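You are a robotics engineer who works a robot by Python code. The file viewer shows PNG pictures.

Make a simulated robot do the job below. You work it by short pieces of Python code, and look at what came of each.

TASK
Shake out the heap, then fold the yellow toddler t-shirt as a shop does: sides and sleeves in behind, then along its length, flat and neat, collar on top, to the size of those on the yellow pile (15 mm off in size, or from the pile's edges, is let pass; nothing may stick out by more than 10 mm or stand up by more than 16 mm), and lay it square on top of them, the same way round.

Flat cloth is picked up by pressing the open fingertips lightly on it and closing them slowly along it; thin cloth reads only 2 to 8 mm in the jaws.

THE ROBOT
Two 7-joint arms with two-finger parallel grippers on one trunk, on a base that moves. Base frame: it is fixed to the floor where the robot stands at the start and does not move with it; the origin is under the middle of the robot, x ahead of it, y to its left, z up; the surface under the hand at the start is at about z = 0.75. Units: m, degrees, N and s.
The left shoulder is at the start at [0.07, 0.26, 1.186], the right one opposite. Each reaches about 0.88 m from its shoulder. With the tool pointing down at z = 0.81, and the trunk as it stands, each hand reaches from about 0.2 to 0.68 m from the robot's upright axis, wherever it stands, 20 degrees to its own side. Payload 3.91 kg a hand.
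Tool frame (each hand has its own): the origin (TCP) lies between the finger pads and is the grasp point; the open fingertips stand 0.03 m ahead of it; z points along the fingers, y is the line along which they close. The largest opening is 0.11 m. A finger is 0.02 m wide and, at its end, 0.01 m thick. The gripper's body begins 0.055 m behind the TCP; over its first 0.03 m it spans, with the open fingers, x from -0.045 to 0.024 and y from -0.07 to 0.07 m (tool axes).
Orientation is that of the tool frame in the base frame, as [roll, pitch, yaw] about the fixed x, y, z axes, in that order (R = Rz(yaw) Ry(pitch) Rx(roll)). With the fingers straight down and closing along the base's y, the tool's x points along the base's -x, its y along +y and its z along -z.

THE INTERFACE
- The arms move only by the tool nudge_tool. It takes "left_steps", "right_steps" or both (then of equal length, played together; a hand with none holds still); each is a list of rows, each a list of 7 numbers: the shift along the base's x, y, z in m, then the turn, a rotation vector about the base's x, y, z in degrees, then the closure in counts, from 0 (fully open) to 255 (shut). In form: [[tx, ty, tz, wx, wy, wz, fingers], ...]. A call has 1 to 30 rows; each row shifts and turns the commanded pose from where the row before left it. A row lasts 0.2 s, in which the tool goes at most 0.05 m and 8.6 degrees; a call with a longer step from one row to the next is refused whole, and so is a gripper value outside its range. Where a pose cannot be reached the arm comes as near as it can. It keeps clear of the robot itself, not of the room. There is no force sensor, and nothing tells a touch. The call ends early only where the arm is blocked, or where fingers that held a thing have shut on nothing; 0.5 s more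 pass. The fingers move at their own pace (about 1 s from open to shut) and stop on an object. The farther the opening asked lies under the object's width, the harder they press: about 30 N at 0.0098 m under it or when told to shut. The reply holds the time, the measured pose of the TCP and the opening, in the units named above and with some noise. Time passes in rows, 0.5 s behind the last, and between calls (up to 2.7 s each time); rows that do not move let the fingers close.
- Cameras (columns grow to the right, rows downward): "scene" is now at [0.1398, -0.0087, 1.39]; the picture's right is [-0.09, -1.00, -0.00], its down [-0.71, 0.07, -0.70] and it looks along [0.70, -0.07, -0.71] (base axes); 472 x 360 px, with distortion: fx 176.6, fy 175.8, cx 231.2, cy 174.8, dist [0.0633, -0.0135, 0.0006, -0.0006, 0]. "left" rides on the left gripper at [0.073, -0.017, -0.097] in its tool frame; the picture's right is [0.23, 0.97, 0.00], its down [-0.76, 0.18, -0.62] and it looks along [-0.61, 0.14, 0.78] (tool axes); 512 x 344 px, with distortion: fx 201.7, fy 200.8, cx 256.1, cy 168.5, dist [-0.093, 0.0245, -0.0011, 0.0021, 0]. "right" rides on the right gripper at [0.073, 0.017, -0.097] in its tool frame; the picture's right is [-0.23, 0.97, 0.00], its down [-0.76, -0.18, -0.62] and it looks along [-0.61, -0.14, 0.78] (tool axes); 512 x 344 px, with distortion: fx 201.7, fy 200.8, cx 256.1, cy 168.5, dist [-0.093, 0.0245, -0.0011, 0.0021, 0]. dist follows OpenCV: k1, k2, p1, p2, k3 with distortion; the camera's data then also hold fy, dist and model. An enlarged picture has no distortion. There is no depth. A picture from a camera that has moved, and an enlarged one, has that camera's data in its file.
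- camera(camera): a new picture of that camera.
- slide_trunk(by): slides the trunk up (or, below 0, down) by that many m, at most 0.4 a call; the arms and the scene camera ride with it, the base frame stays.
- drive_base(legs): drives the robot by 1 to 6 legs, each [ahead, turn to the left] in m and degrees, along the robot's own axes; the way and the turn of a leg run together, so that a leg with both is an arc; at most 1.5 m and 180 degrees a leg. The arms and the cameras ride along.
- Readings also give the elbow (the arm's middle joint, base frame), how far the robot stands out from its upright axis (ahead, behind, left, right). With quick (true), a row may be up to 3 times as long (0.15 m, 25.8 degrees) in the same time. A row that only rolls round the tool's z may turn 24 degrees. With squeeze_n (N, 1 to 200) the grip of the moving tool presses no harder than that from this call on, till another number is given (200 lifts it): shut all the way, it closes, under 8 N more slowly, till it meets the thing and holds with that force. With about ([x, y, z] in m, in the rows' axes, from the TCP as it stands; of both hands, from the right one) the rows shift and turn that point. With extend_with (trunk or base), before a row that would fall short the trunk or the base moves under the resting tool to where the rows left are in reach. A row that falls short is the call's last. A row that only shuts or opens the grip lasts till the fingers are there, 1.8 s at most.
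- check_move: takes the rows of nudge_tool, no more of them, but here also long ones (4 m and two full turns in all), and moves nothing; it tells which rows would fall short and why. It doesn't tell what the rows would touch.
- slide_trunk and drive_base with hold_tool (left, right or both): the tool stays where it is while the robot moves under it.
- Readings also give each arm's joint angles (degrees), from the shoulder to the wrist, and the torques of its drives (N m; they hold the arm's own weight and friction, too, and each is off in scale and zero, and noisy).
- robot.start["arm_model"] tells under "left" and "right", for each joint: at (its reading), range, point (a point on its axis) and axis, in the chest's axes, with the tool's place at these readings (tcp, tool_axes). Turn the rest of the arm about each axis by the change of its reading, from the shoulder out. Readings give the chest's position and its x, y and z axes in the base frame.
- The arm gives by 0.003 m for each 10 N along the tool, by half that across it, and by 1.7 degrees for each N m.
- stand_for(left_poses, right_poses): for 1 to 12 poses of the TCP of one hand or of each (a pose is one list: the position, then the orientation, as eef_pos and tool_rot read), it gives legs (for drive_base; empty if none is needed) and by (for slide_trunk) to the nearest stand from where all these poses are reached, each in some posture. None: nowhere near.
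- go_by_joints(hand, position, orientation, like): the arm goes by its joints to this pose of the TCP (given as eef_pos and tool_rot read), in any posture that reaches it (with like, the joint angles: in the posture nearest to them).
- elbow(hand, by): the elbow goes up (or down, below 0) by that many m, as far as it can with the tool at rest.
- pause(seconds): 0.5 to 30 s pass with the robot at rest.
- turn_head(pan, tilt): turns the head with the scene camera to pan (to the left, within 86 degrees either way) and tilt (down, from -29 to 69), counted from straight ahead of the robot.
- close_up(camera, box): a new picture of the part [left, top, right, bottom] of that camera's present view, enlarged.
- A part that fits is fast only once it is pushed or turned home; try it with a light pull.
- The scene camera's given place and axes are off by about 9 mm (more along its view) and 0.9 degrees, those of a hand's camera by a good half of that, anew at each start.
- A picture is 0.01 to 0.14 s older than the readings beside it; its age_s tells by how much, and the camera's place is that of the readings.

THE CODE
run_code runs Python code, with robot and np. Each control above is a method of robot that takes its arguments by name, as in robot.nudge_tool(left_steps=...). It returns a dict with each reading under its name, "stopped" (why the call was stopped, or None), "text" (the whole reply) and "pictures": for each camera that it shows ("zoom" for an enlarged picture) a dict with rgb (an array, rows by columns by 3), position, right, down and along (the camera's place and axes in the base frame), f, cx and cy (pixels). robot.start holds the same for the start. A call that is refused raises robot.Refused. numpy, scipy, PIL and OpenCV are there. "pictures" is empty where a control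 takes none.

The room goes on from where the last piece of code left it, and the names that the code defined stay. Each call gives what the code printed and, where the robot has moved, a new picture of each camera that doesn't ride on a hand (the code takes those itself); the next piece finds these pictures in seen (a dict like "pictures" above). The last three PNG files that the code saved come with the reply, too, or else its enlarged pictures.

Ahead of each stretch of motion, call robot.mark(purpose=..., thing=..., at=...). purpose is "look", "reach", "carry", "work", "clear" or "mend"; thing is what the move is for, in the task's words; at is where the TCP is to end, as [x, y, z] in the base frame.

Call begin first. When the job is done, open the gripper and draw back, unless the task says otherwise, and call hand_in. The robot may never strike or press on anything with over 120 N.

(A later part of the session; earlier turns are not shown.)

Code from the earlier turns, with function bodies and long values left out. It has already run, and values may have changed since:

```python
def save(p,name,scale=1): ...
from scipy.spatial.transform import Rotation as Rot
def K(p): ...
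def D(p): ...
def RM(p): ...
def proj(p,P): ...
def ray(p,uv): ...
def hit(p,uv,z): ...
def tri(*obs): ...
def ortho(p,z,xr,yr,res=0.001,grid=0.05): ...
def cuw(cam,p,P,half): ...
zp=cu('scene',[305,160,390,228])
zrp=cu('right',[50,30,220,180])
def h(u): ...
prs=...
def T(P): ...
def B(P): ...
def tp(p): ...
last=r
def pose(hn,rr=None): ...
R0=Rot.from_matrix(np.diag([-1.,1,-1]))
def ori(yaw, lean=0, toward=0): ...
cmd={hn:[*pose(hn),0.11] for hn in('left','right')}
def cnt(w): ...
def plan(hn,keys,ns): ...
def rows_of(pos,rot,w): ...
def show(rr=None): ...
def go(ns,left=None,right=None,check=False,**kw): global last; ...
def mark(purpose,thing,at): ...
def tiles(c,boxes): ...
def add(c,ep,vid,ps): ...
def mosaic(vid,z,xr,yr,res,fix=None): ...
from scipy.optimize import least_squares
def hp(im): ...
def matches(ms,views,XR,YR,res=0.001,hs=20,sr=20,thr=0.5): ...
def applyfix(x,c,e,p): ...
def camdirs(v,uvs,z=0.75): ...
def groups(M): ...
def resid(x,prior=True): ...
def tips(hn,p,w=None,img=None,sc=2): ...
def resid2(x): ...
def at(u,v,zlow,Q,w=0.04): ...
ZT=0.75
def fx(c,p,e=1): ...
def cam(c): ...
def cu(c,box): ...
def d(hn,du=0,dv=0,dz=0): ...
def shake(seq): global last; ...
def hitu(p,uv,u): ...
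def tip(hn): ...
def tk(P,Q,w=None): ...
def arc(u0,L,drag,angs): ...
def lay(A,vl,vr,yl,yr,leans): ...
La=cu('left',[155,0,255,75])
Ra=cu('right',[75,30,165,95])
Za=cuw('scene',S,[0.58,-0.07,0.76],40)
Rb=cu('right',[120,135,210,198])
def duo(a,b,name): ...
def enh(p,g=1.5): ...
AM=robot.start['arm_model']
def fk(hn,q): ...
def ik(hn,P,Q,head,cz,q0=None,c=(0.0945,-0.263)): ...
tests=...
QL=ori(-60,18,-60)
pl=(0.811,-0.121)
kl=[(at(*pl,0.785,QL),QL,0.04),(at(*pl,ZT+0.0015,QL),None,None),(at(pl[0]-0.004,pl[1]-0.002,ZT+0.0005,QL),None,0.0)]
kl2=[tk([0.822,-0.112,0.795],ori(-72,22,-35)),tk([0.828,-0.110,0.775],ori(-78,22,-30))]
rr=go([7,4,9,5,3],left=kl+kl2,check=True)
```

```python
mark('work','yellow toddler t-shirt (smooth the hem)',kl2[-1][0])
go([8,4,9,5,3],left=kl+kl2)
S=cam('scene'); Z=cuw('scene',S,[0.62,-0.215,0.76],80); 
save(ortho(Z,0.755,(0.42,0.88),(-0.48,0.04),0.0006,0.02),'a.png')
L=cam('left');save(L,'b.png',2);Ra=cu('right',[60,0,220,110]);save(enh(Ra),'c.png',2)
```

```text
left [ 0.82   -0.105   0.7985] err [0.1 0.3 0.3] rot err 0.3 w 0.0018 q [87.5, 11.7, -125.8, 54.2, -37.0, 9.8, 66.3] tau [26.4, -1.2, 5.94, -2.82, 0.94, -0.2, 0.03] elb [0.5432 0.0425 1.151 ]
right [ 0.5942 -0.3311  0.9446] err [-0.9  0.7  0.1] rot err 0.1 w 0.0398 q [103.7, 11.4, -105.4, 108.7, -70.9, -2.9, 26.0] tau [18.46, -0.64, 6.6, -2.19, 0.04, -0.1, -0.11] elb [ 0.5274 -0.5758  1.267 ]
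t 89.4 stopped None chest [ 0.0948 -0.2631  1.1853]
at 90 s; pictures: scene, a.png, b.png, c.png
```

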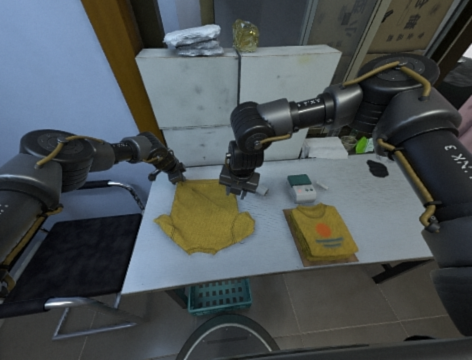

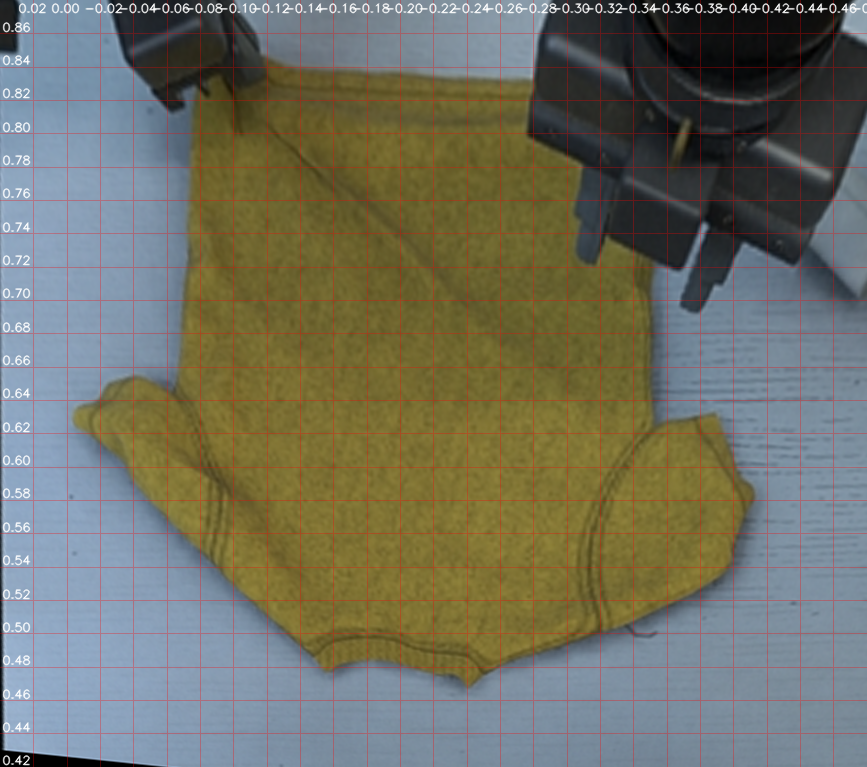

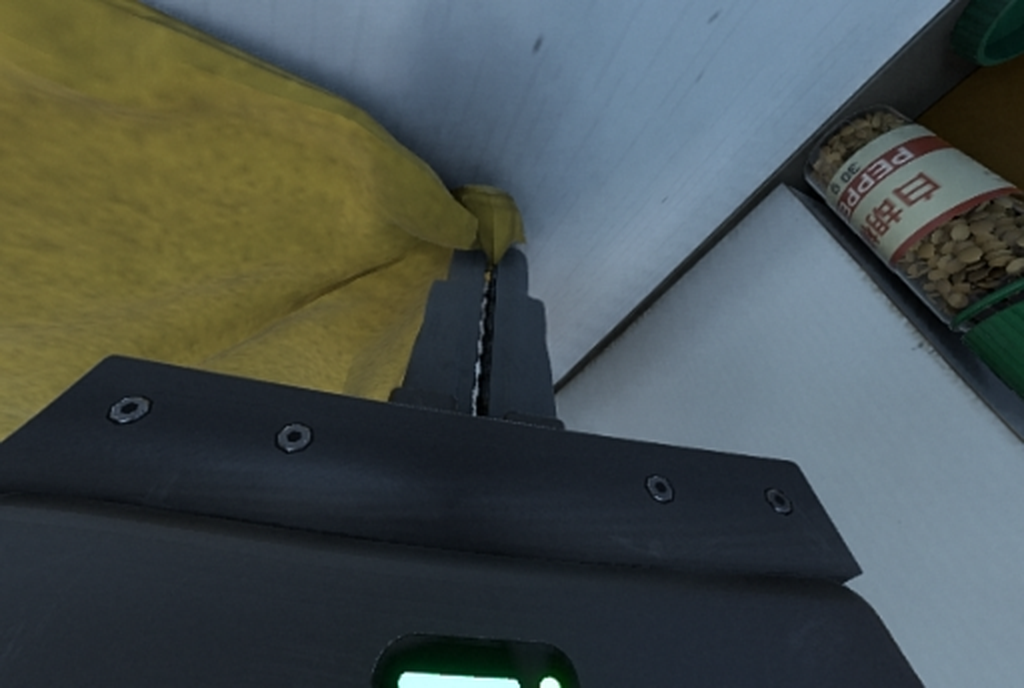

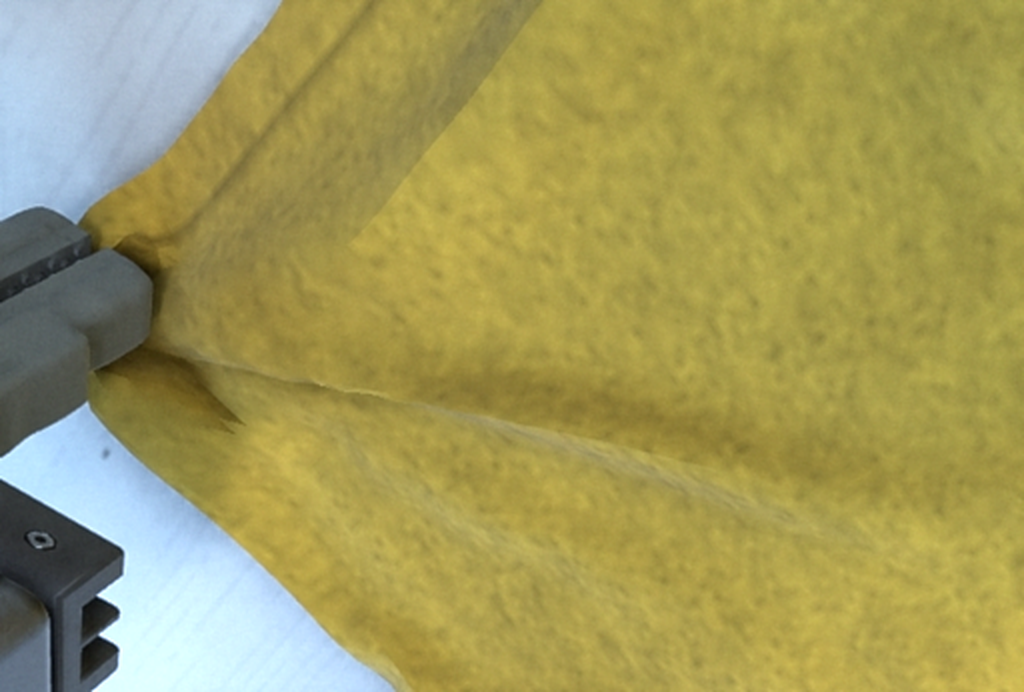

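```python
Q=ori(-70,18,-45)
kl=[tk([0.829,-0.109,0.766],Q),tk([0.836,-0.106,0.768],Q,0.02),tk([0.83,-0.10,0.82],ori(-50,22,-20),0.035),tk([0.81,-0.10,0.86],ori(-20,25,0),0.04)]
rr=go([2,3,4,5],left=kl,check=True)
if 'every row' in rr['text']:
    mark('clear','yellow toddler t-shirt (hem)',kl[-1][0])
    go([2,3,4,5],left=kl)
    mark('reach','yellow toddler t-shirt (left side and sleeve)',kl[-1][0])
    last=robot.drive_base(legs=[[0,10.5]],hold_tool='left'); print(last['robot x, y, heading'])
    cmd['right'][0],cmd['right'][1]=pose('right'); show()
    S=cam('scene'); Z=cuw('scene',S,[0.63,-0.215,0.76],85); 
    save(ortho(Z,0.755,(0.42,0.88),(-0.48,0.04),0.0006,0.02),'a.png')
    L=cam('left');save(L,'b.png',2);R=cam('right');save(R,'c.png',2)
```

```text
left max step 0.016 6.8
every row is in reach
left [ 0.7989 -0.0995  0.883 ] err [-0.5  0.5  0.3] rot err 0.2 w 0.0389 q [91.4, 16.9, -106.7, 70.2, -60.7, -13.8, 123.9] tau [26.04, -0.6, 6.94, -1.85, 0.53, -0.21, 0.03] elb [0.54   0.0721 1.186 ]
right [ 0.5943 -0.3312  0.9444] err [-0.9  0.6 -0.1] rot err 0.1 w 0.0398 q [103.6, 11.4, -105.5, 108.6, -70.8, -3.0, 26.0] tau [18.89, -1.0, 6.51, -1.98, 0.02, -0.14, -0.09] elb [ 0.5284 -0.5759  1.267 ]
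t 92.8 stopped None chest [ 0.0948 -0.2633  1.1862]
[0.1297, -0.2503, 17.1]
left [ 0.7991 -0.0993  0.8828] err [-0.4  0.7  0.1] rot err 0.2 w 0.0389 q [89.9, -1.6, -108.0, 49.7, -58.2, -6.0, 114.1] tau [26.2, -0.75, 6.22, -2.23, 0.81, -0.38, -0.07] elb [0.4981 0.0292 1.176 ]
right [ 0.5986 -0.2387  0.9438] err [0. 0. 0.] rot err 0.0 w 0.0398 q [103.3, 11.5, -105.2, 108.4, -71.0, -3.0, 25.4] tau [18.4, -1.25, 6.5, -2.28, -0.02, -0.06, -0.11] elb [ 0.5778 -0.4916  1.265 ]
t 95.4 stopped None chest [ 0.0948 -0.2632  1.1861]
at 95 s; pictures: scene, a.png, b.png, c.png
```

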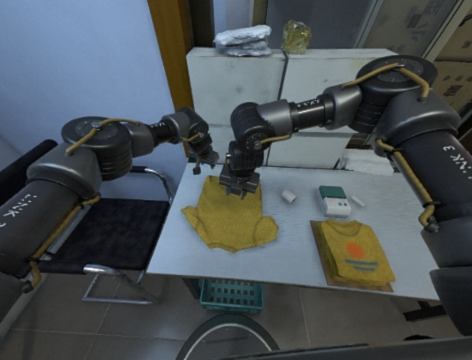

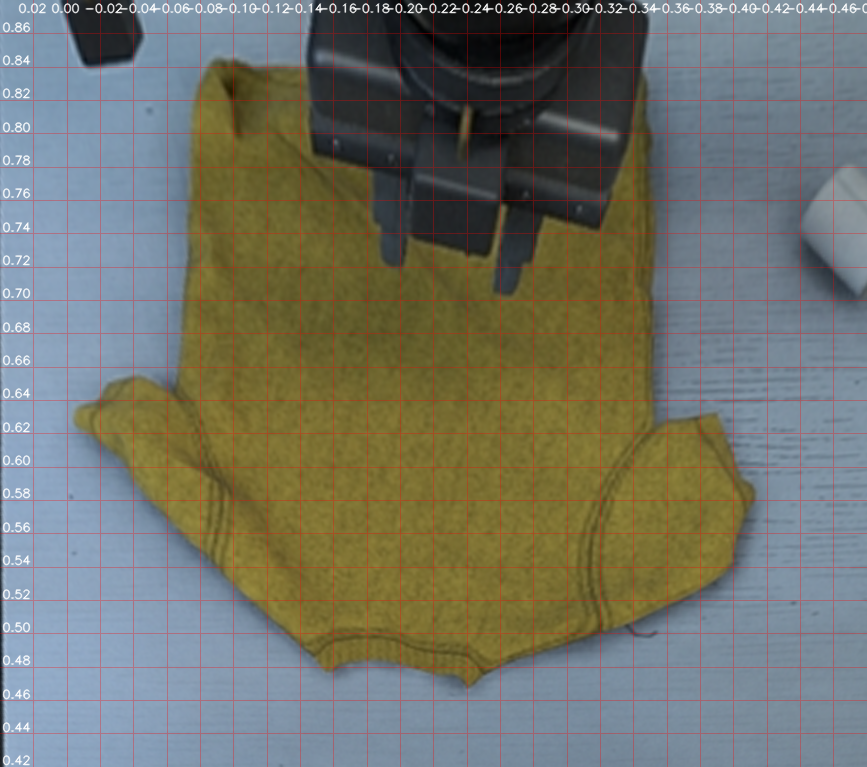

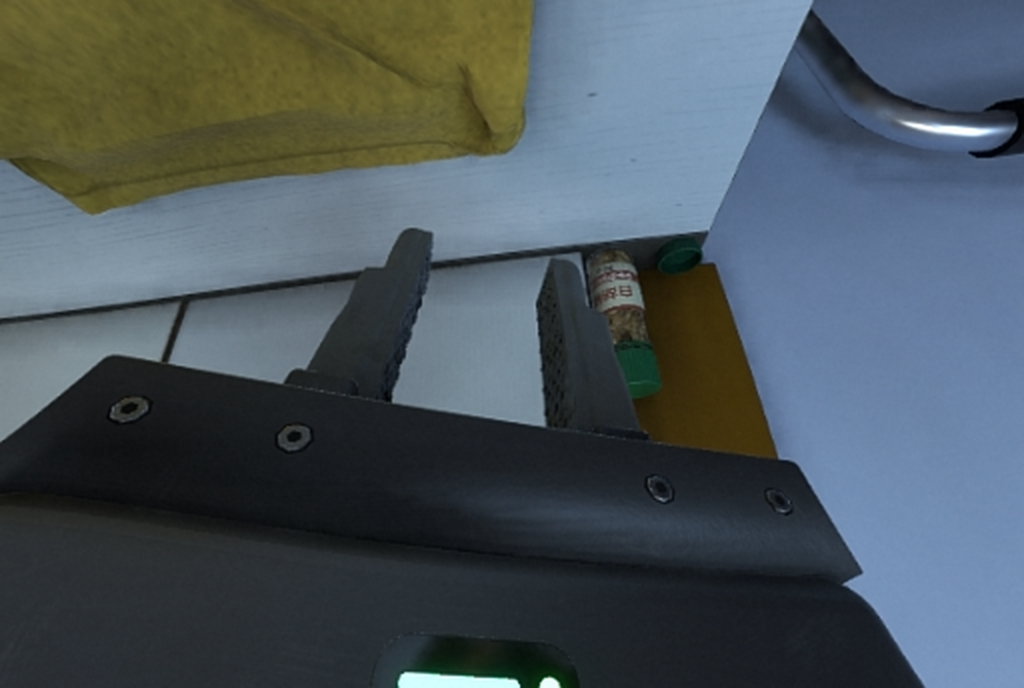

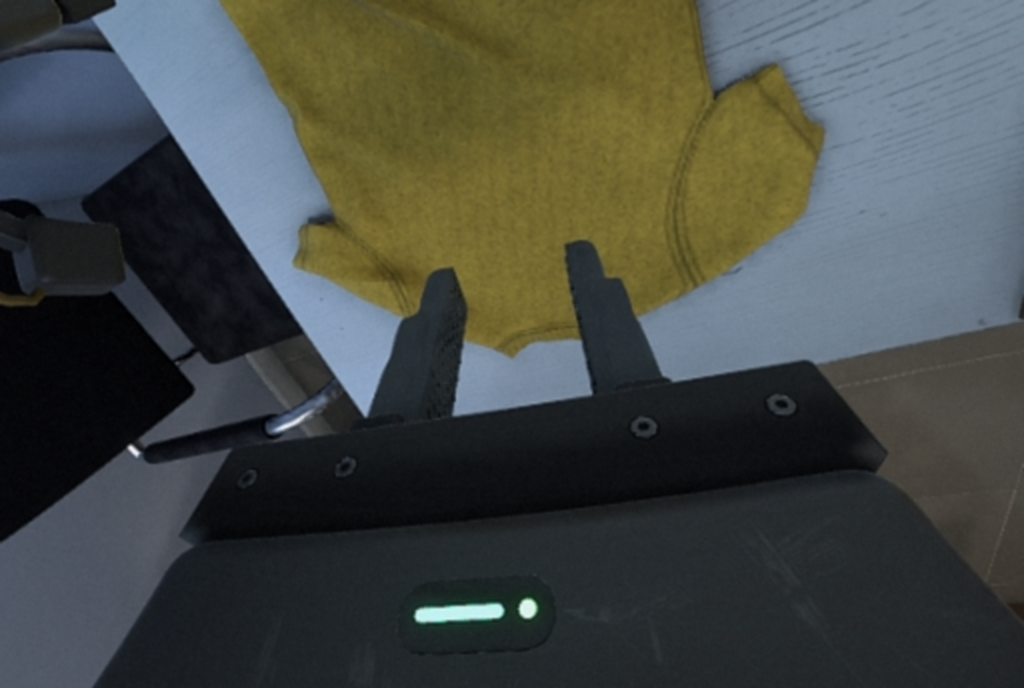

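```python
zp_,zrp_=fx('scene',tp(zp),0),fx('right',tp(zrp),0)
for k,(a_,c_) in prs.items(): print(k,*tri((zp_,h(a_)),(zrp_,h(c_))))
Zp=cuw('scene',S,[0.51,-0.635,0.80],45)
o=np.hstack([ortho(zrp_,0.806,(0.39,0.65),(-0.76,-0.52),0.0004,0.02),ortho(Zp,0.806,(0.39,0.65),(-0.76,-0.52),0.0004,0.02)]);save(o,'a.png')
La=cu('left',[205,15,295,85]);save(enh(La),'b.png',2)
save(Zp,'c.png',2)
```

```text
orange [ 0.495  -0.6323  0.8098] [0.0003 0.0003]
nl [ 0.4171 -0.5578  0.8084] [0.0003 0.0003]
collarR [ 0.6131 -0.684   0.8037] [0.0005 0.0005]
fr [ 0.5869 -0.7252  0.8083] [0.0003 0.0003]
nr [ 0.4199 -0.7154  0.8018] [0.0002 0.0002]
bnl [ 0.4019 -0.5417  0.7531] [0.0005 0.0005]
bfl [ 0.6257 -0.5402  0.7524] [0. 0.]
bnr [ 0.4038 -0.7321  0.7528] [0.0001 0.0001]
mark [ 0.4036 -0.5199  0.7509] [0.0004 0.0004]
at 95 s; pictures: a.png, b.png, c.png
```

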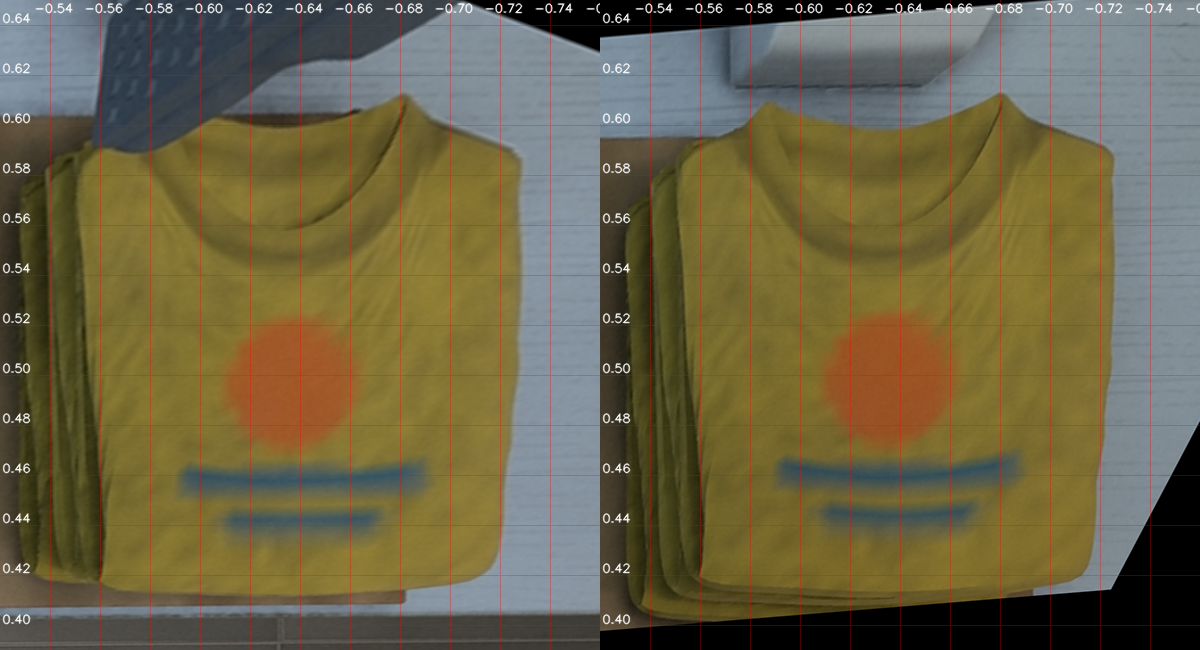

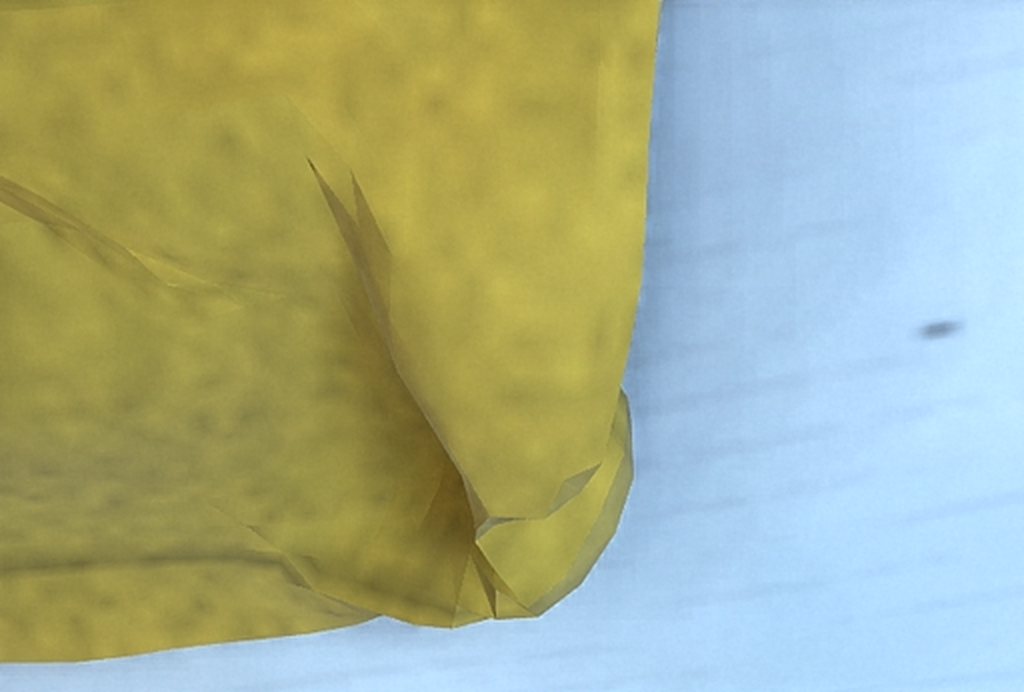

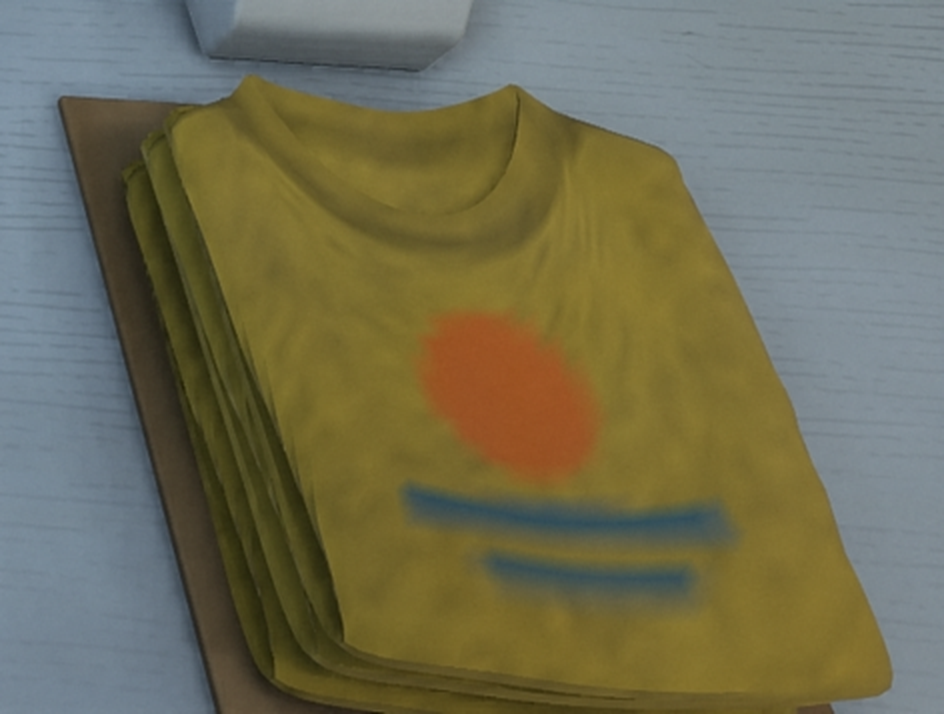

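```python
Ra=cu('right',[125,95,215,158]);Za=cuw('scene',S,[0.59,-0.06,0.76],40)
o=np.hstack([ortho(Ra,0.76,(0.52,0.68),(-0.12,0.02),0.0003,0.01),ortho(Za,0.76,(0.52,0.68),(-0.12,0.02),0.0003,0.01)]);save(o,'a.png')
def ori2(yaw,fwd=0,side=0):
    # fingers leaning fwd degrees toward +u and side degrees toward +v
    return Rot.from_euler('x',side,degrees=True)*Rot.from_euler('y',-fwd,degrees=True)*Rot.from_euler('z',yaw,degrees=True)*R0
print(ori2(0,20,10).apply([0,0,1]))
QR=ori(135,12,135-20); pr=(0.627,-0.013)
for QR in(ori(135,12,135),ori(135,10,90),ori(135,0,0)):
    QL=ori2(-183,24,0)
    kl=[tk([0.81,-0.08,0.88],ori2(-100,25,-10)),tk([0.81,-0.07,0.87],ori2(-183,25,-10),0.032),(None,None,None),(at(0.795,-0.078,0.79,QL),QL,None),(at(0.795,-0.078,ZT+0.001,QL),None,None)]
    kr=[(at(0.60,-0.10,0.86,QR),QR,0.036),(at(*pr,0.80,QR),None,None),(at(*pr,ZT+0.001,QR),None,None),tk([0.58,-0.012,0.79],ori2(150,0,20)),(None,None,None)]
    go([5,5,3,3,3],left=kl,right=kr,check=True)
```

```text
[ 0.342   0.1632 -0.9254]
left max step 0.029 19.2
right max step 0.035 10.3
left hand would fall short: row 14 (row 14: the arm would meet the other arm; short by 0.013 m and 2.0 degrees; another posture of the arm reaches the last pose; with extend_with the robot looks for a place from which the rows are in reach)
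right hand would fall short: row 8, 9, 10, 11, 12, 13, 14 (row 8: joint 2 at its end (1 is at the shoulder); short by 0.005 m and 0.0 degrees; another posture of the arm reaches the last pose; with extend_with the robot looks for a place from which the rows are in reach)
left max step 0.029 19.2
right max step 0.035 9.5
right hand would fall short: row 10, 11, 12, 13 (row 10: joint 2 at its end (1 is at the shoulder); short by 0.015 m and 0.0 degrees; another posture of the arm reaches the last pose; with extend_with the robot looks for a place from which the rows are in reach)
left max step 0.029 19.2
right max step 0.036 10.2
right hand would fall short: row 7, 8, 9, 10, 11, 12, 13, 14, 15 (row 7: joint 2 at its end (1 is at the shoulder); short by 0.007 m and 0.0 degrees; another posture of the arm reaches the last pose; with extend_with the robot looks for a place from which the rows are in reach)
at 95 s; pictures: scene, a.png
```

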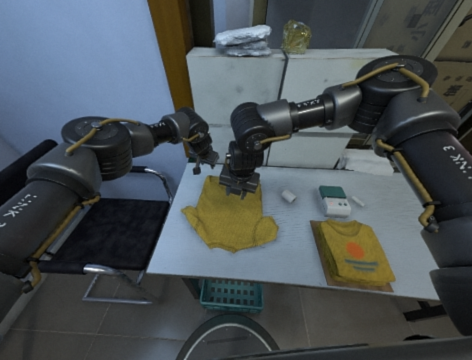

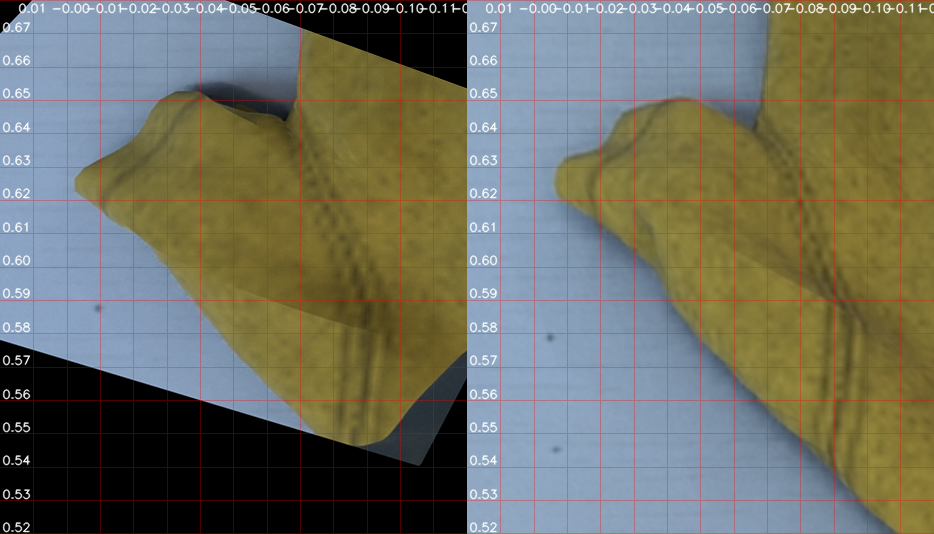

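```python
pr=(0.626,-0.010)
for QR in(ori(140,20,100),ori(140,25,105),ori(150,22,110)):
    QL=ori2(-183,24,-4)
    kl=[tk([0.81,-0.07,0.89],ori2(-100,25,-15)),tk([0.81,-0.06,0.89],ori2(-183,25,-15),0.032),(None,None,None),(at(0.795,-0.078,0.80,QL),QL,None),(at(0.795,-0.078,ZT+0.001,QL),None,None)]
    kr=[(at(0.60,-0.10,0.85,QR),QR,0.036),(at(*pr,0.79,QR),None,None),(at(*pr,ZT+0.001,QR),None,None),tk([0.58,-0.012,0.79],ori2(150,0,28)),(None,None,None)]
    kl+=[tk([0.794,-0.125,0.79],ori2(-183,24,5)),tk([0.792,-0.163,0.765],ori2(-183,26,18))]
    kr+=[tk([0.571,-0.12,0.865],ori2(176,0,25)),tk([0.5635,-0.228,0.766],ori2(200,0,35))]
    go([5,5,3,3,3,5,5],left=kl,right=kr,check=True)
    print(ik('right',kr[2][0],QR,9.6,1.186))
```

```text
left max step 0.034 19.2
right max step 0.038 9.4
every row is in reach
(np.float64(0.0022811273551660567), array([  80.1017,  -19.5603, -113.6295,   40.3482,  -50.9253,   17.435 ,
         27.3751]))
left max step 0.034 19.2
right max step 0.038 10.2
every row is in reach
(np.float64(0.00488338994171491), array([  78.1072,  -16.2847, -108.1056,   40.9248,  -50.7009,   17.4777,
         23.0443]))
left max step 0.034 19.2
right max step 0.038 8.0
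every row is in reach
(np.float64(2.0228968957920292), array([  82.6276,  -20.    , -124.2917,   41.1098,  -41.4117,   28.8387,
         26.0059]))
at 95 s; pictures: scene
```

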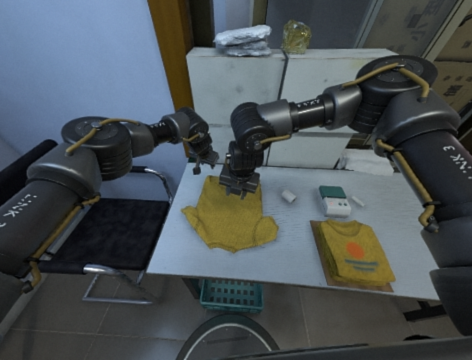

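```python
QR=ori(140,20,104); pr=(0.626,-0.011)
kr=[(at(0.60,-0.10,0.85,QR),QR,0.036),(at(*pr,0.785,QR,0.036),None,None),(at(*pr,ZT+0.001,QR,0.036),None,None),(at(pr[0]-0.003,pr[1]-0.003,ZT+0.0005,QR,0.0),None,0.0),tk([0.605,-0.012,0.79],ori2(148,0,24)),tk([0.583,-0.016,0.80],ori2(155,0,27))]
kl=[tk([0.81,-0.085,0.875],ori2(-58,25,-5)),tk([0.81,-0.07,0.885],ori2(-90,25,-12)),tk([0.81,-0.065,0.885],ori2(-110,25,-15)),tk([0.81,-0.065,0.885],ori2(-155,25,-15)),tk([0.807,-0.07,0.87],ori2(-172,25,-10)),tk([0.80,-0.075,0.84],ori2(-183,24,-4),0.032)]
ns=[6,5,3,9,4,3]
rr=go(ns,left=kl,right=kr,check=True)
if 'every row' in rr['text']:
    mark('reach','yellow toddler t-shirt (left sleeve)',kr[-1][0])
    go(ns,left=kl,right=kr)
    S=cam('scene'); Z=cuw('scene',S,[0.63,-0.15,0.76],70); save(Z,'a.png',2)
    L=cam('left');save(L,'b.png',2);R=cam('right');save(R,'c.png',2)
```

```text
left max step 0.013 7.0
right max step 0.029 7.8
every row is in reach
left [ 0.7897 -0.0726  0.8629] err [-0.2  0.8  0.1] rot err 0.4 w 0.0317 q [95.3, 1.8, -127.3, 59.7, -41.6, 5.0, -35.1] tau [26.49, -0.25, 5.37, -2.79, 0.67, -0.16, 0.08] elb [0.4955 0.0558 1.202 ]
right [ 0.5826 -0.0271  0.8219] err [-0.4  0.3 -0.4] rot err 0.1 w 0.0007 q [82.6, -7.1, -106.5, 72.5, -45.9, -2.1, 23.8] tau [19.46, -2.87, 6.74, -0.24, 1.02, 0.18, -0.11] elb [ 0.5564 -0.3708  1.13  ]
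t 102.0 stopped None chest [ 0.0947 -0.263   1.186 ]
at 102 s; pictures: scene, a.png, b.png, c.png
```

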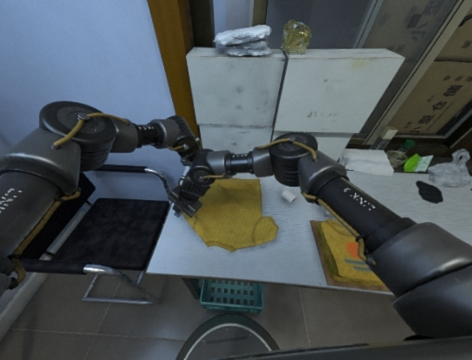

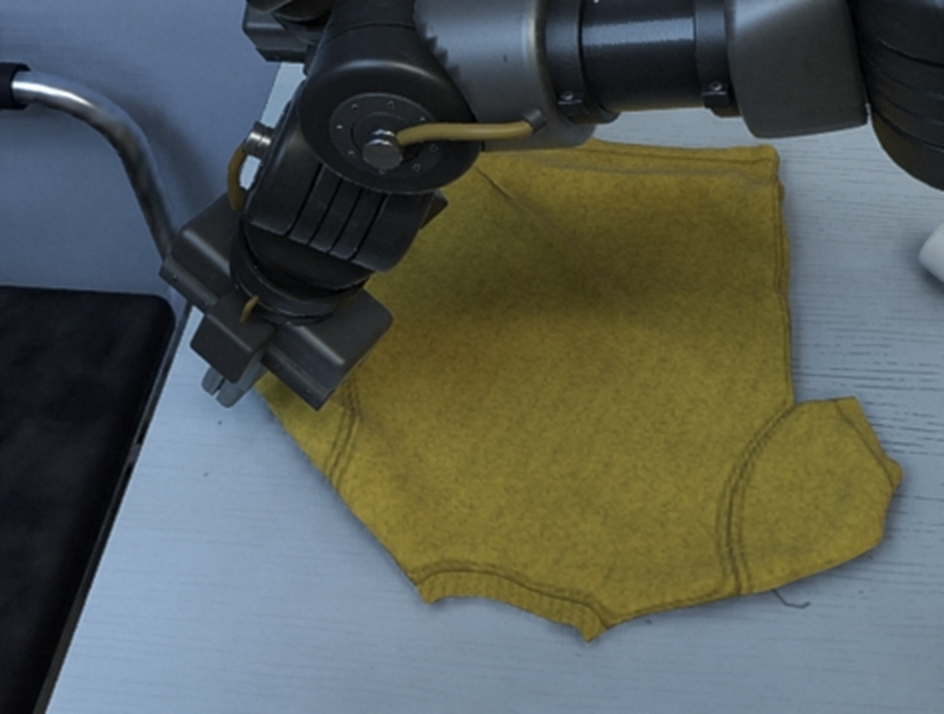

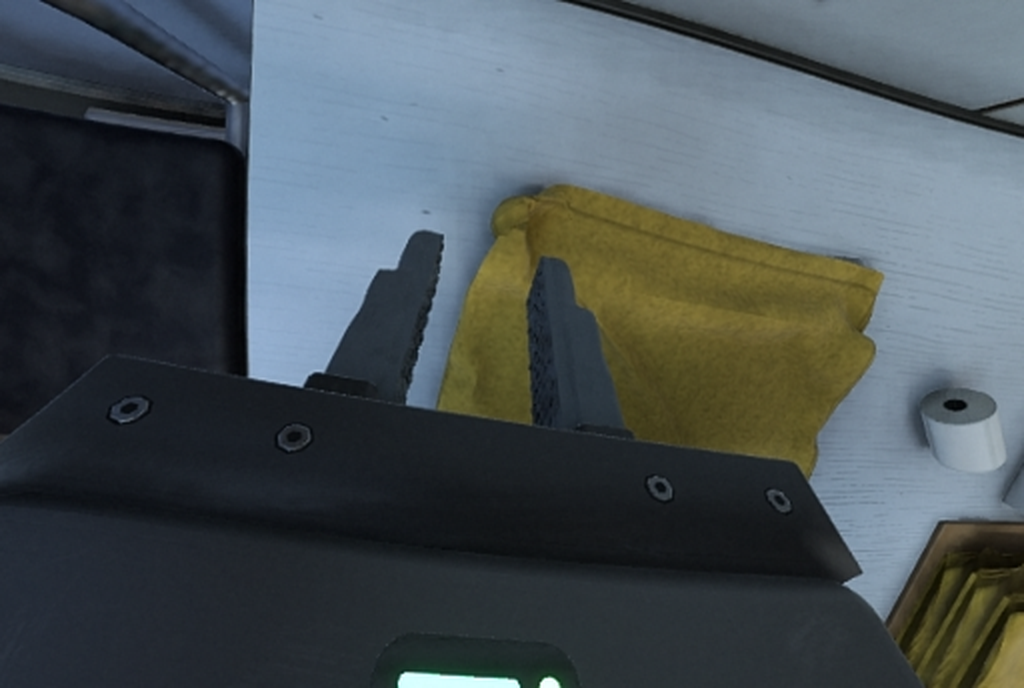

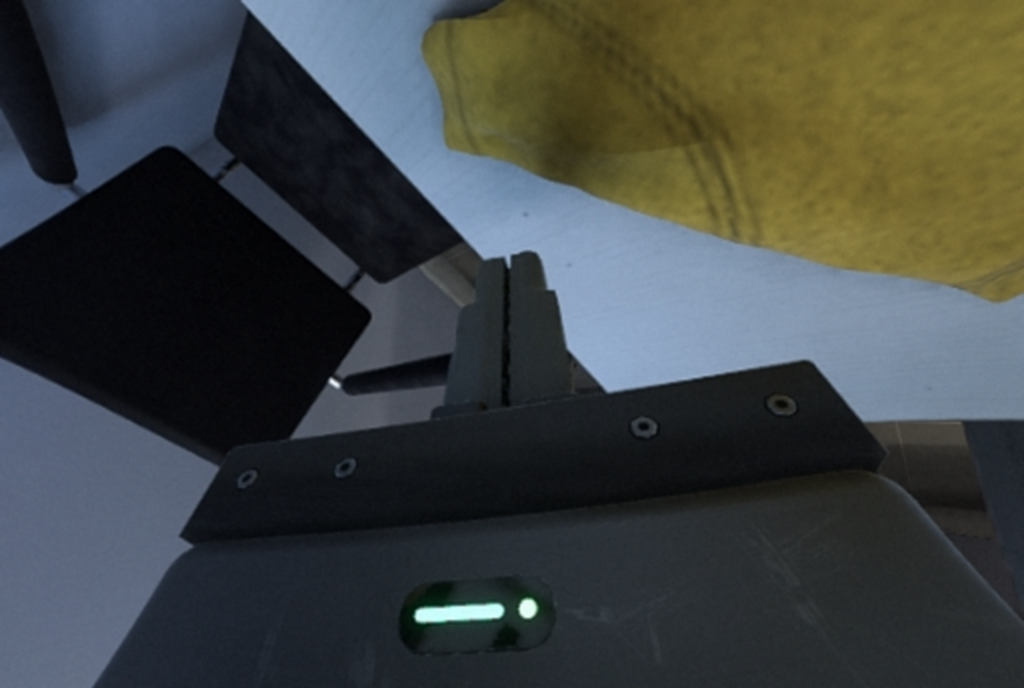

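```python
Ra=cu('right',[195,0,375,125]);save(enh(Ra),'b.png',2)
o=np.hstack([ortho(Ra,0.755,(0.52,0.68),(-0.12,0.02),0.0003,0.01),ortho(Ra,0.765,(0.52,0.68),(-0.12,0.02),0.0003,0.01)]);save(o,'a.png')
for head in(9.6,13,16,19):
    print(head,[(y,l,round(float(ik('right',at(0.625,-0.015,ZT,ori(y,l,y)),ori(y,l,y),head,1.186)[0]),1)) for y in(120,135,150) for l in(0,10,20)],
      [round(float(ik('left',tk([0.792,-0.163,0.765],ori2(-183,f,15))[0],ori2(-183,f,15),head,1.186)[0]),1) for f in(26,32,38)])
```

```text
9.6 [(120, 0, 56.5), (120, 10, 34.8), (120, 20, 14.1), (135, 0, 56.5), (135, 10, 43.4), (135, 20, 30.6), (150, 0, 56.5), (150, 10, 52.9), (150, 20, 48.9)] [0.0, 0.0, 0.0]
13 [(120, 0, 39.4), (120, 10, 16.9), (120, 20, 0.0), (135, 0, 39.4), (135, 10, 25.3), (135, 20, 10.4), (150, 0, 39.4), (150, 10, 34.7), (150, 20, 28.4)] [0.0, 0.0, 0.0]
16 [(120, 0, 24.6), (120, 10, 0.7), (120, 20, 0.0), (135, 0, 24.6), (135, 10, 8.9), (135, 20, 0.0), (150, 0, 24.6), (150, 10, 18.2), (150, 20, 10.1)] [13.3, 0.0, 0.0]
19 [(120, 0, 9.6), (120, 10, 0.0), (120, 20, 0.0), (135, 0, 9.6), (135, 10, 0.0), (135, 20, 0.0), (150, 0, 9.6), (150, 10, 1.1), (150, 20, 0.0)] [30.5, 15.1, 1.2]
at 102 s; pictures: b.png, a.png
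```

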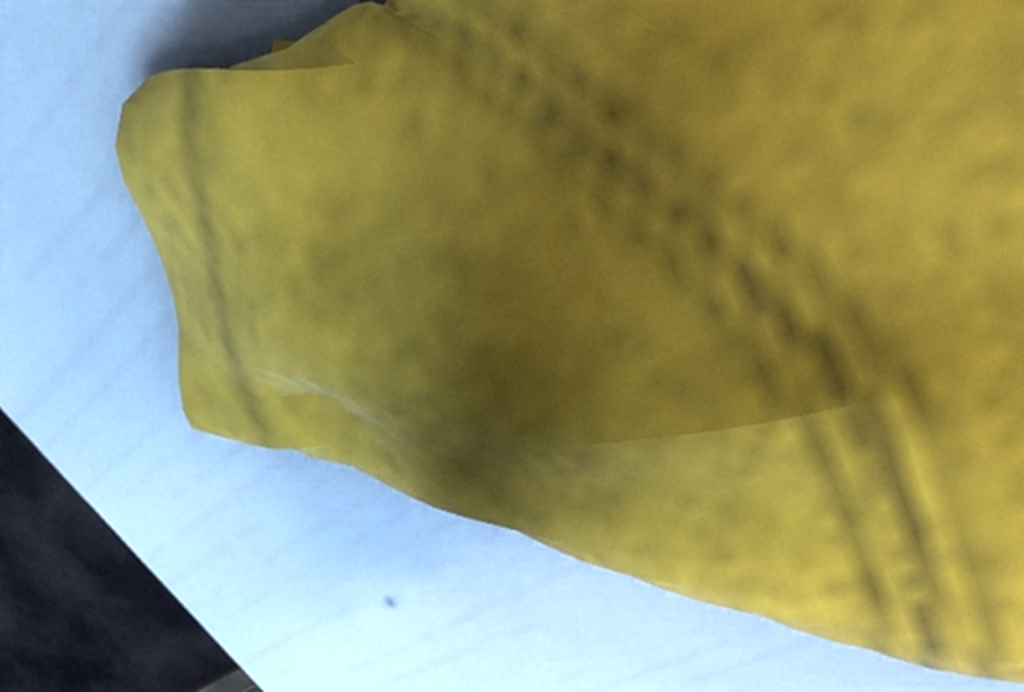

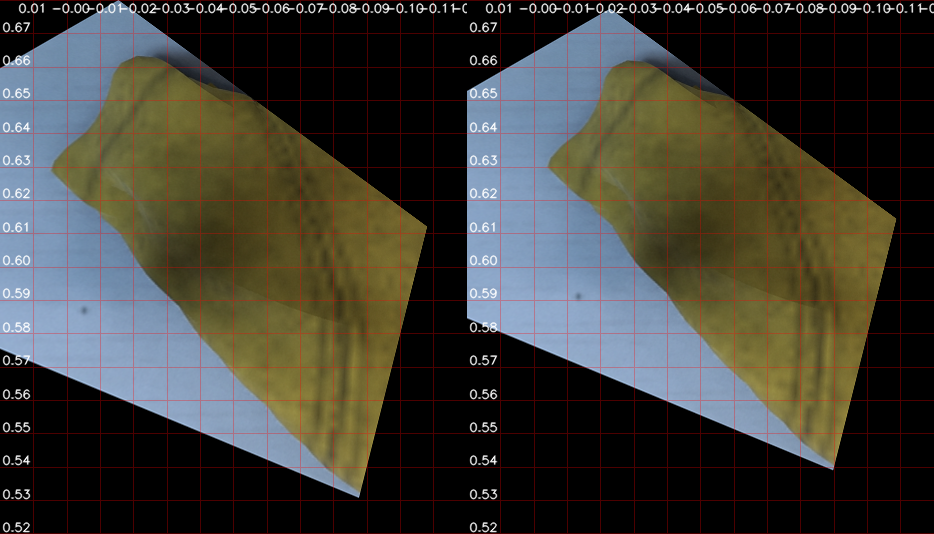

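```python
mark('mend','yellow toddler t-shirt (left sleeve)',[0.625,-0.012,0.78])
last=robot.drive_base(legs=[[0,7]],hold_tool='right'); print(last['robot x, y, heading'])
cmd['left'][0],cmd['left'][1]=pose('left'); show()
QR=ori(128,10,132); pr=(0.629,-0.009)
kr=[(at(*pr,0.79,QR,0.046),QR,0.046),(at(*pr,ZT+0.001,QR,0.046),None,None),(at(pr[0]-0.005,pr[1]-0.004,ZT,QR,0.0),None,0.0)]
kl=[tk([0.795,0.02,0.88],ori2(-180,26,-18)),(None,None,None),(None,None,None)]
ns=[6,3,9]
rr=go(ns,left=kl,right=kr,check=True)
if 'every row' in rr['text']:
    go(ns,left=kl,right=kr)
    R=cam('right');save(R,'c.png',2)
```

```text
[0.1277, -0.2481, 24.0]
left [0.7613 0.01   0.8632] err [0. 0. 0.] rot err 0.0 w 0.0317 q [95.2, 1.6, -126.9, 59.4, -42.3, 4.9, -35.4] tau [27.28, -0.05, 5.45, -2.85, 0.92, -0.38, 0.02] elb [0.454  0.1006 1.202 ]
right [ 0.5829 -0.027   0.822 ] err [-0.1  0.3 -0.3] rot err 0.1 w 0.0007 q [82.4, 2.5, -105.1, 81.6, -46.6, -7.5, 27.9] tau [20.12, -2.18, 6.62, -0.35, 0.87, 0.22, -0.14] elb [ 0.5915 -0.3724  1.128 ]
t 104.1 stopped None chest [ 0.0946 -0.2629  1.186 ]
left max step 0.010 3.2
right max step 0.017 7.2
every row is in reach
left [0.7836 0.0266 0.902 ] err [-0.5 -0.3  0.6] rot err 0.1 w 0.0317 q [94.7, 8.9, -121.7, 55.3, -33.4, 17.5, -41.8] tau [27.59, -0.46, 6.47, -2.9, 1.14, -0.21, 0.07] elb [0.4398 0.1458 1.201 ]
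right [ 0.6276 -0.017   0.7833] err [ 0.1 -0.1  1.9] rot err 0.2 w 0.0062 q [84.4, -21.7, -132.5, 37.1, -50.2, 34.5, 51.5] tau [18.23, -3.12, 2.03, -3.23, -0.01, 0.18, -0.14] elb [ 0.5149 -0.2413  1.131 ]
t 114.7 stopped None chest [ 0.0942 -0.2633  1.1859]
at 115 s; pictures: scene, c.png
```

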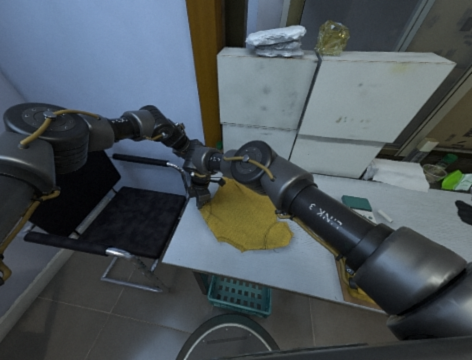

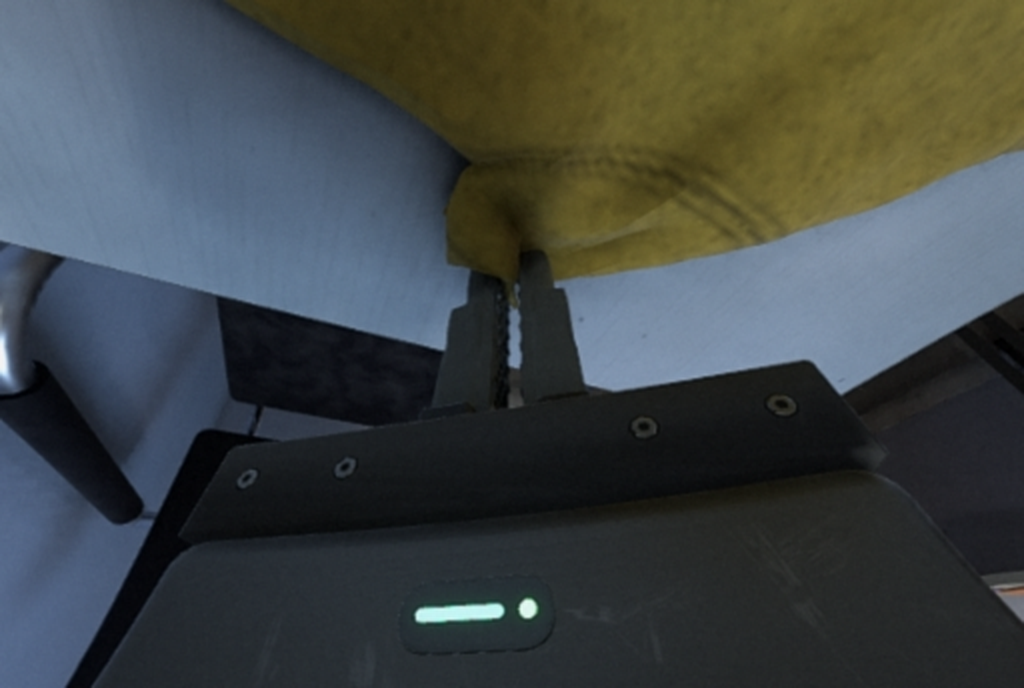

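```python
kr=[tk([0.61,-0.017,0.79],ori2(138,0,15)),tk([0.585,-0.018,0.80],ori2(150,3,20)),(None,None,None)]
kl=[tk([0.795,0.015,0.88],ori2(-180,26,-17)),tk([0.80,-0.02,0.86],ori2(-181,28,-10)),tk([0.80,-0.07,0.82],ori2(-183,29,-3),0.032)]
ns=[3,3,4]
rr=go(ns,left=kl,right=kr,check=True)
if 'every row' in rr['text']:
    mark('reach','yellow toddler t-shirt (left side seam)',kl[-1][0])
    go(ns,left=kl,right=kr)
    S=cam('scene'); Z=cuw('scene',S,[0.63,-0.2,0.76],85); save(ortho(Z,0.755,(0.42,0.88),(-0.48,0.04),0.0006,0.02),'a.png')
    L=cam('left');save(ortho(L,0.755,(0.66,0.88),(-0.40,0.0),0.0005,0.02),'b.png');R=cam('right');save(R,'c.png',2)
```

```text
left max step 0.020 2.8
right max step 0.015 5.5
every row is in reach
left [ 0.7881 -0.0698  0.8423] err [ 0.3 -0.9  0.5] rot err 0.2 w 0.0317 q [81.1, -4.5, -97.5, 43.6, -52.4, -13.7, -63.8] tau [25.56, -1.88, 4.47, 0.54, 0.97, -0.3, -0.02] elb [0.4589 0.0536 1.124 ]
right [ 0.5836 -0.0274  0.8231] err [-0.1 -0.9 -0.4] rot err 0.2 w 0.0032 q [91.3, -5.1, -118.3, 80.3, -43.4, -1.8, 44.6] tau [20.02, -1.52, 6.23, -1.43, 0.69, -0.05, -0.15] elb [ 0.5772 -0.3271  1.18  ]
t 118.0 stopped None chest [ 0.0948 -0.2634  1.1857]
at 118 s; pictures: scene, a.png, b.png, c.png
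```

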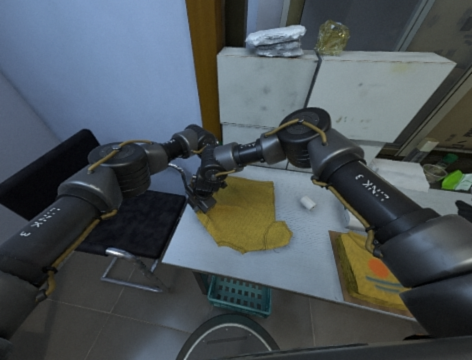

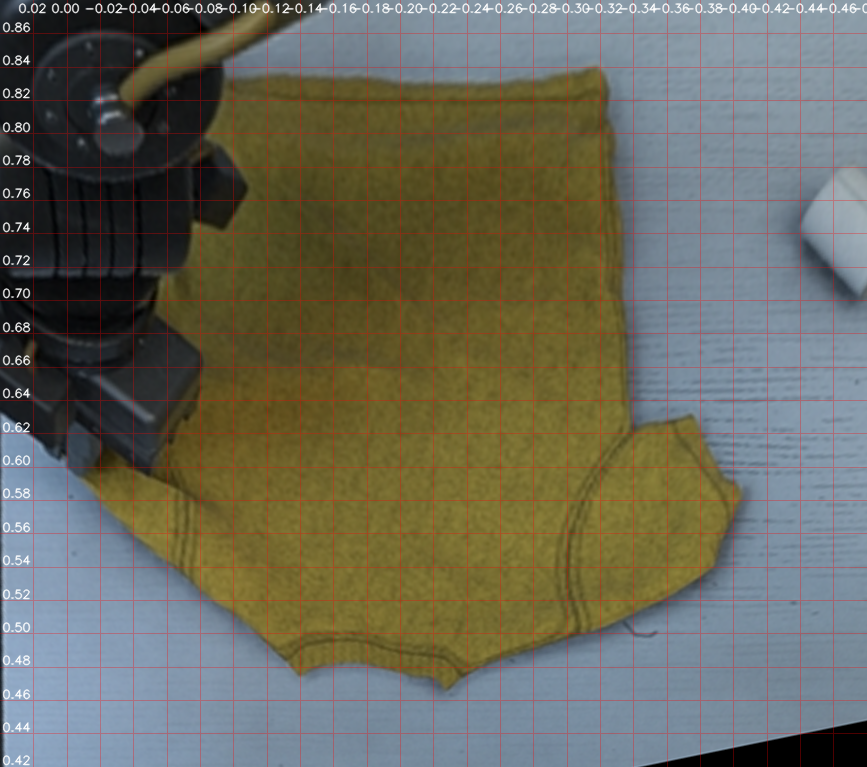

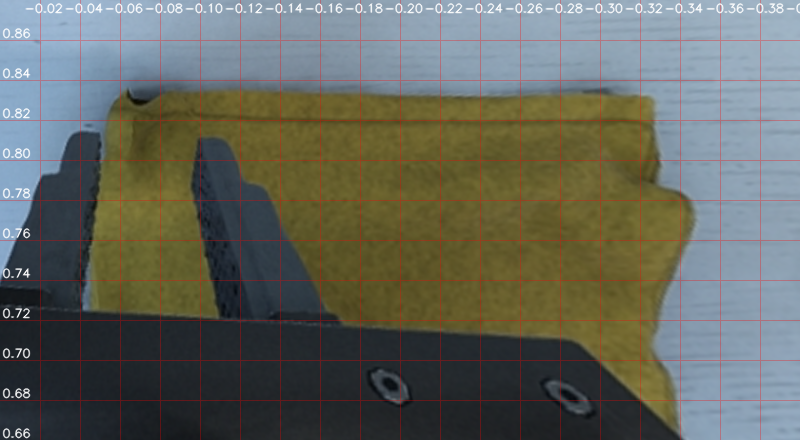

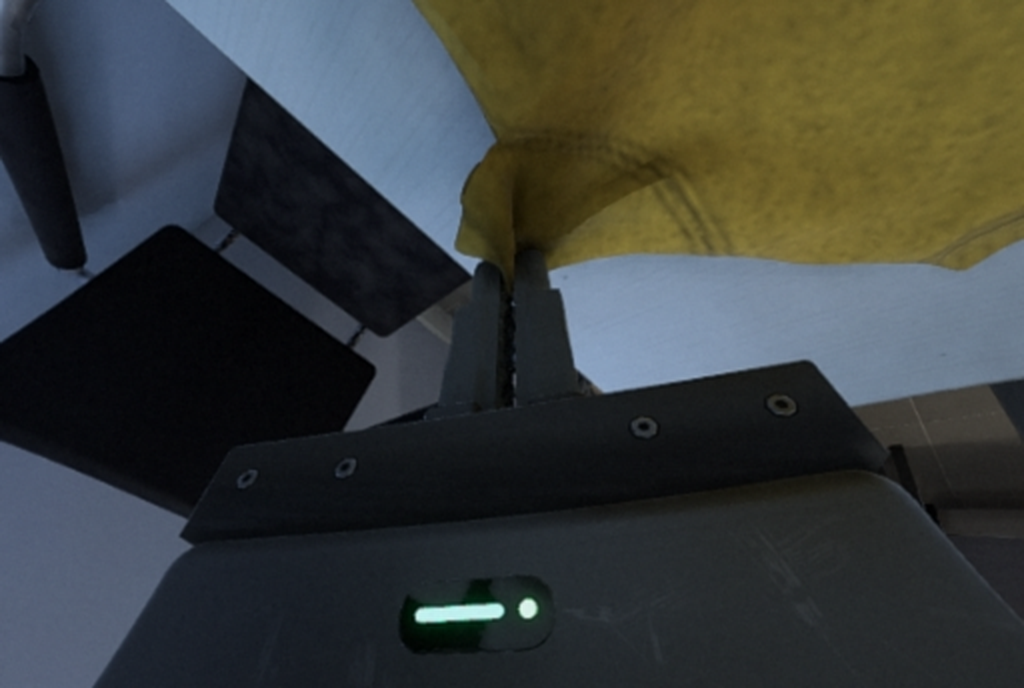

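```python
QL=ori2(-181,28,-4)
kl=[(at(0.80,-0.053,0.772,QL,0.034),QL,0.034),(at(0.80,-0.053,ZT+0.0005,QL,0.034),None,None),(at(0.80,-0.066,ZT,QL,0.0),None,0.0)]
ns=[3,2,8]
rr=go(ns,left=kl,check=True)
if 'every row' in rr['text']:
    go(ns,left=kl)
    save(cam('left'),'a.png',2)
    def foldpath(u0,u1,vh,r0,r1,angs,sgn=1,z0=0.756,zend=0.765):
        out=[]
        for a in angs:
            f=a/180; r=r0+(r1-r0)*f
            out.append([u0+(u1-u0)*f,vh+sgn*r*np.cos(np.radians(a)),z0+(zend-z0)*f+r*np.sin(np.radians(a))])
        return out
    angs=[50,90,130,160,180]
    PL=foldpath(0.798,0.796,-0.103,0.034,0.034,angs); PR=foldpath(0.582,0.570,-0.103,0.094,0.095,angs)
    print(np.array(PL),np.array(PR))
    kl=[tk(p,ori2(-181,f,s_)) for p,f,s_ in zip(PL,[29,31,32,33,33],[-4,0,6,12,16])]
    kr=[tk(p,ori2(y,3,s_)) for p,y,s_ in zip(PR,[160,175,190,198,202],[18,18,24,32,36])]
    ns=[4,4,4,3,3]
    go(ns,left=kl,right=kr,check=True)
```

```text
left max step 0.016 1.1
every row is in reach
left [ 0.7858 -0.0639  0.7832] err [-0.1  0.2  1.6] rot err 0.2 w 0.0025 q [75.2, -6.8, -99.5, 34.7, -46.2, -10.6, -67.4] tau [23.52, -2.5, 4.92, 0.22, 0.77, -0.15, 0.14] elb [0.4526 0.0362 1.086 ]
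right [ 0.5832 -0.0272  0.8231] err [-0.4 -0.6 -0.4] rot err 0.2 w 0.0032 q [91.3, -5.1, -118.3, 80.3, -43.4, -1.8, 44.6] tau [20.35, -1.58, 6.37, -1.52, 0.62, -0.02, -0.22] elb [ 0.5772 -0.3271  1.179 ]
t 121.6 stopped None chest [ 0.0944 -0.2631  1.1856]
[[ 0.7974 -0.0811  0.7845]
 [ 0.797  -0.103   0.7945]
 [ 0.7966 -0.1249  0.7885]
 [ 0.7962 -0.1349  0.7756]
 [ 0.796  -0.137   0.765 ]] [[ 0.5787 -0.0424  0.8307]
 [ 0.576  -0.103   0.855 ]
 [ 0.5733 -0.1639  0.8351]
 [ 0.5713 -0.1922  0.7965]
 [ 0.57   -0.198   0.765 ]]
left max step 0.009 2.1
right max step 0.018 4.0
every row is in reach
at 122 s; pictures: scene, a.png
```

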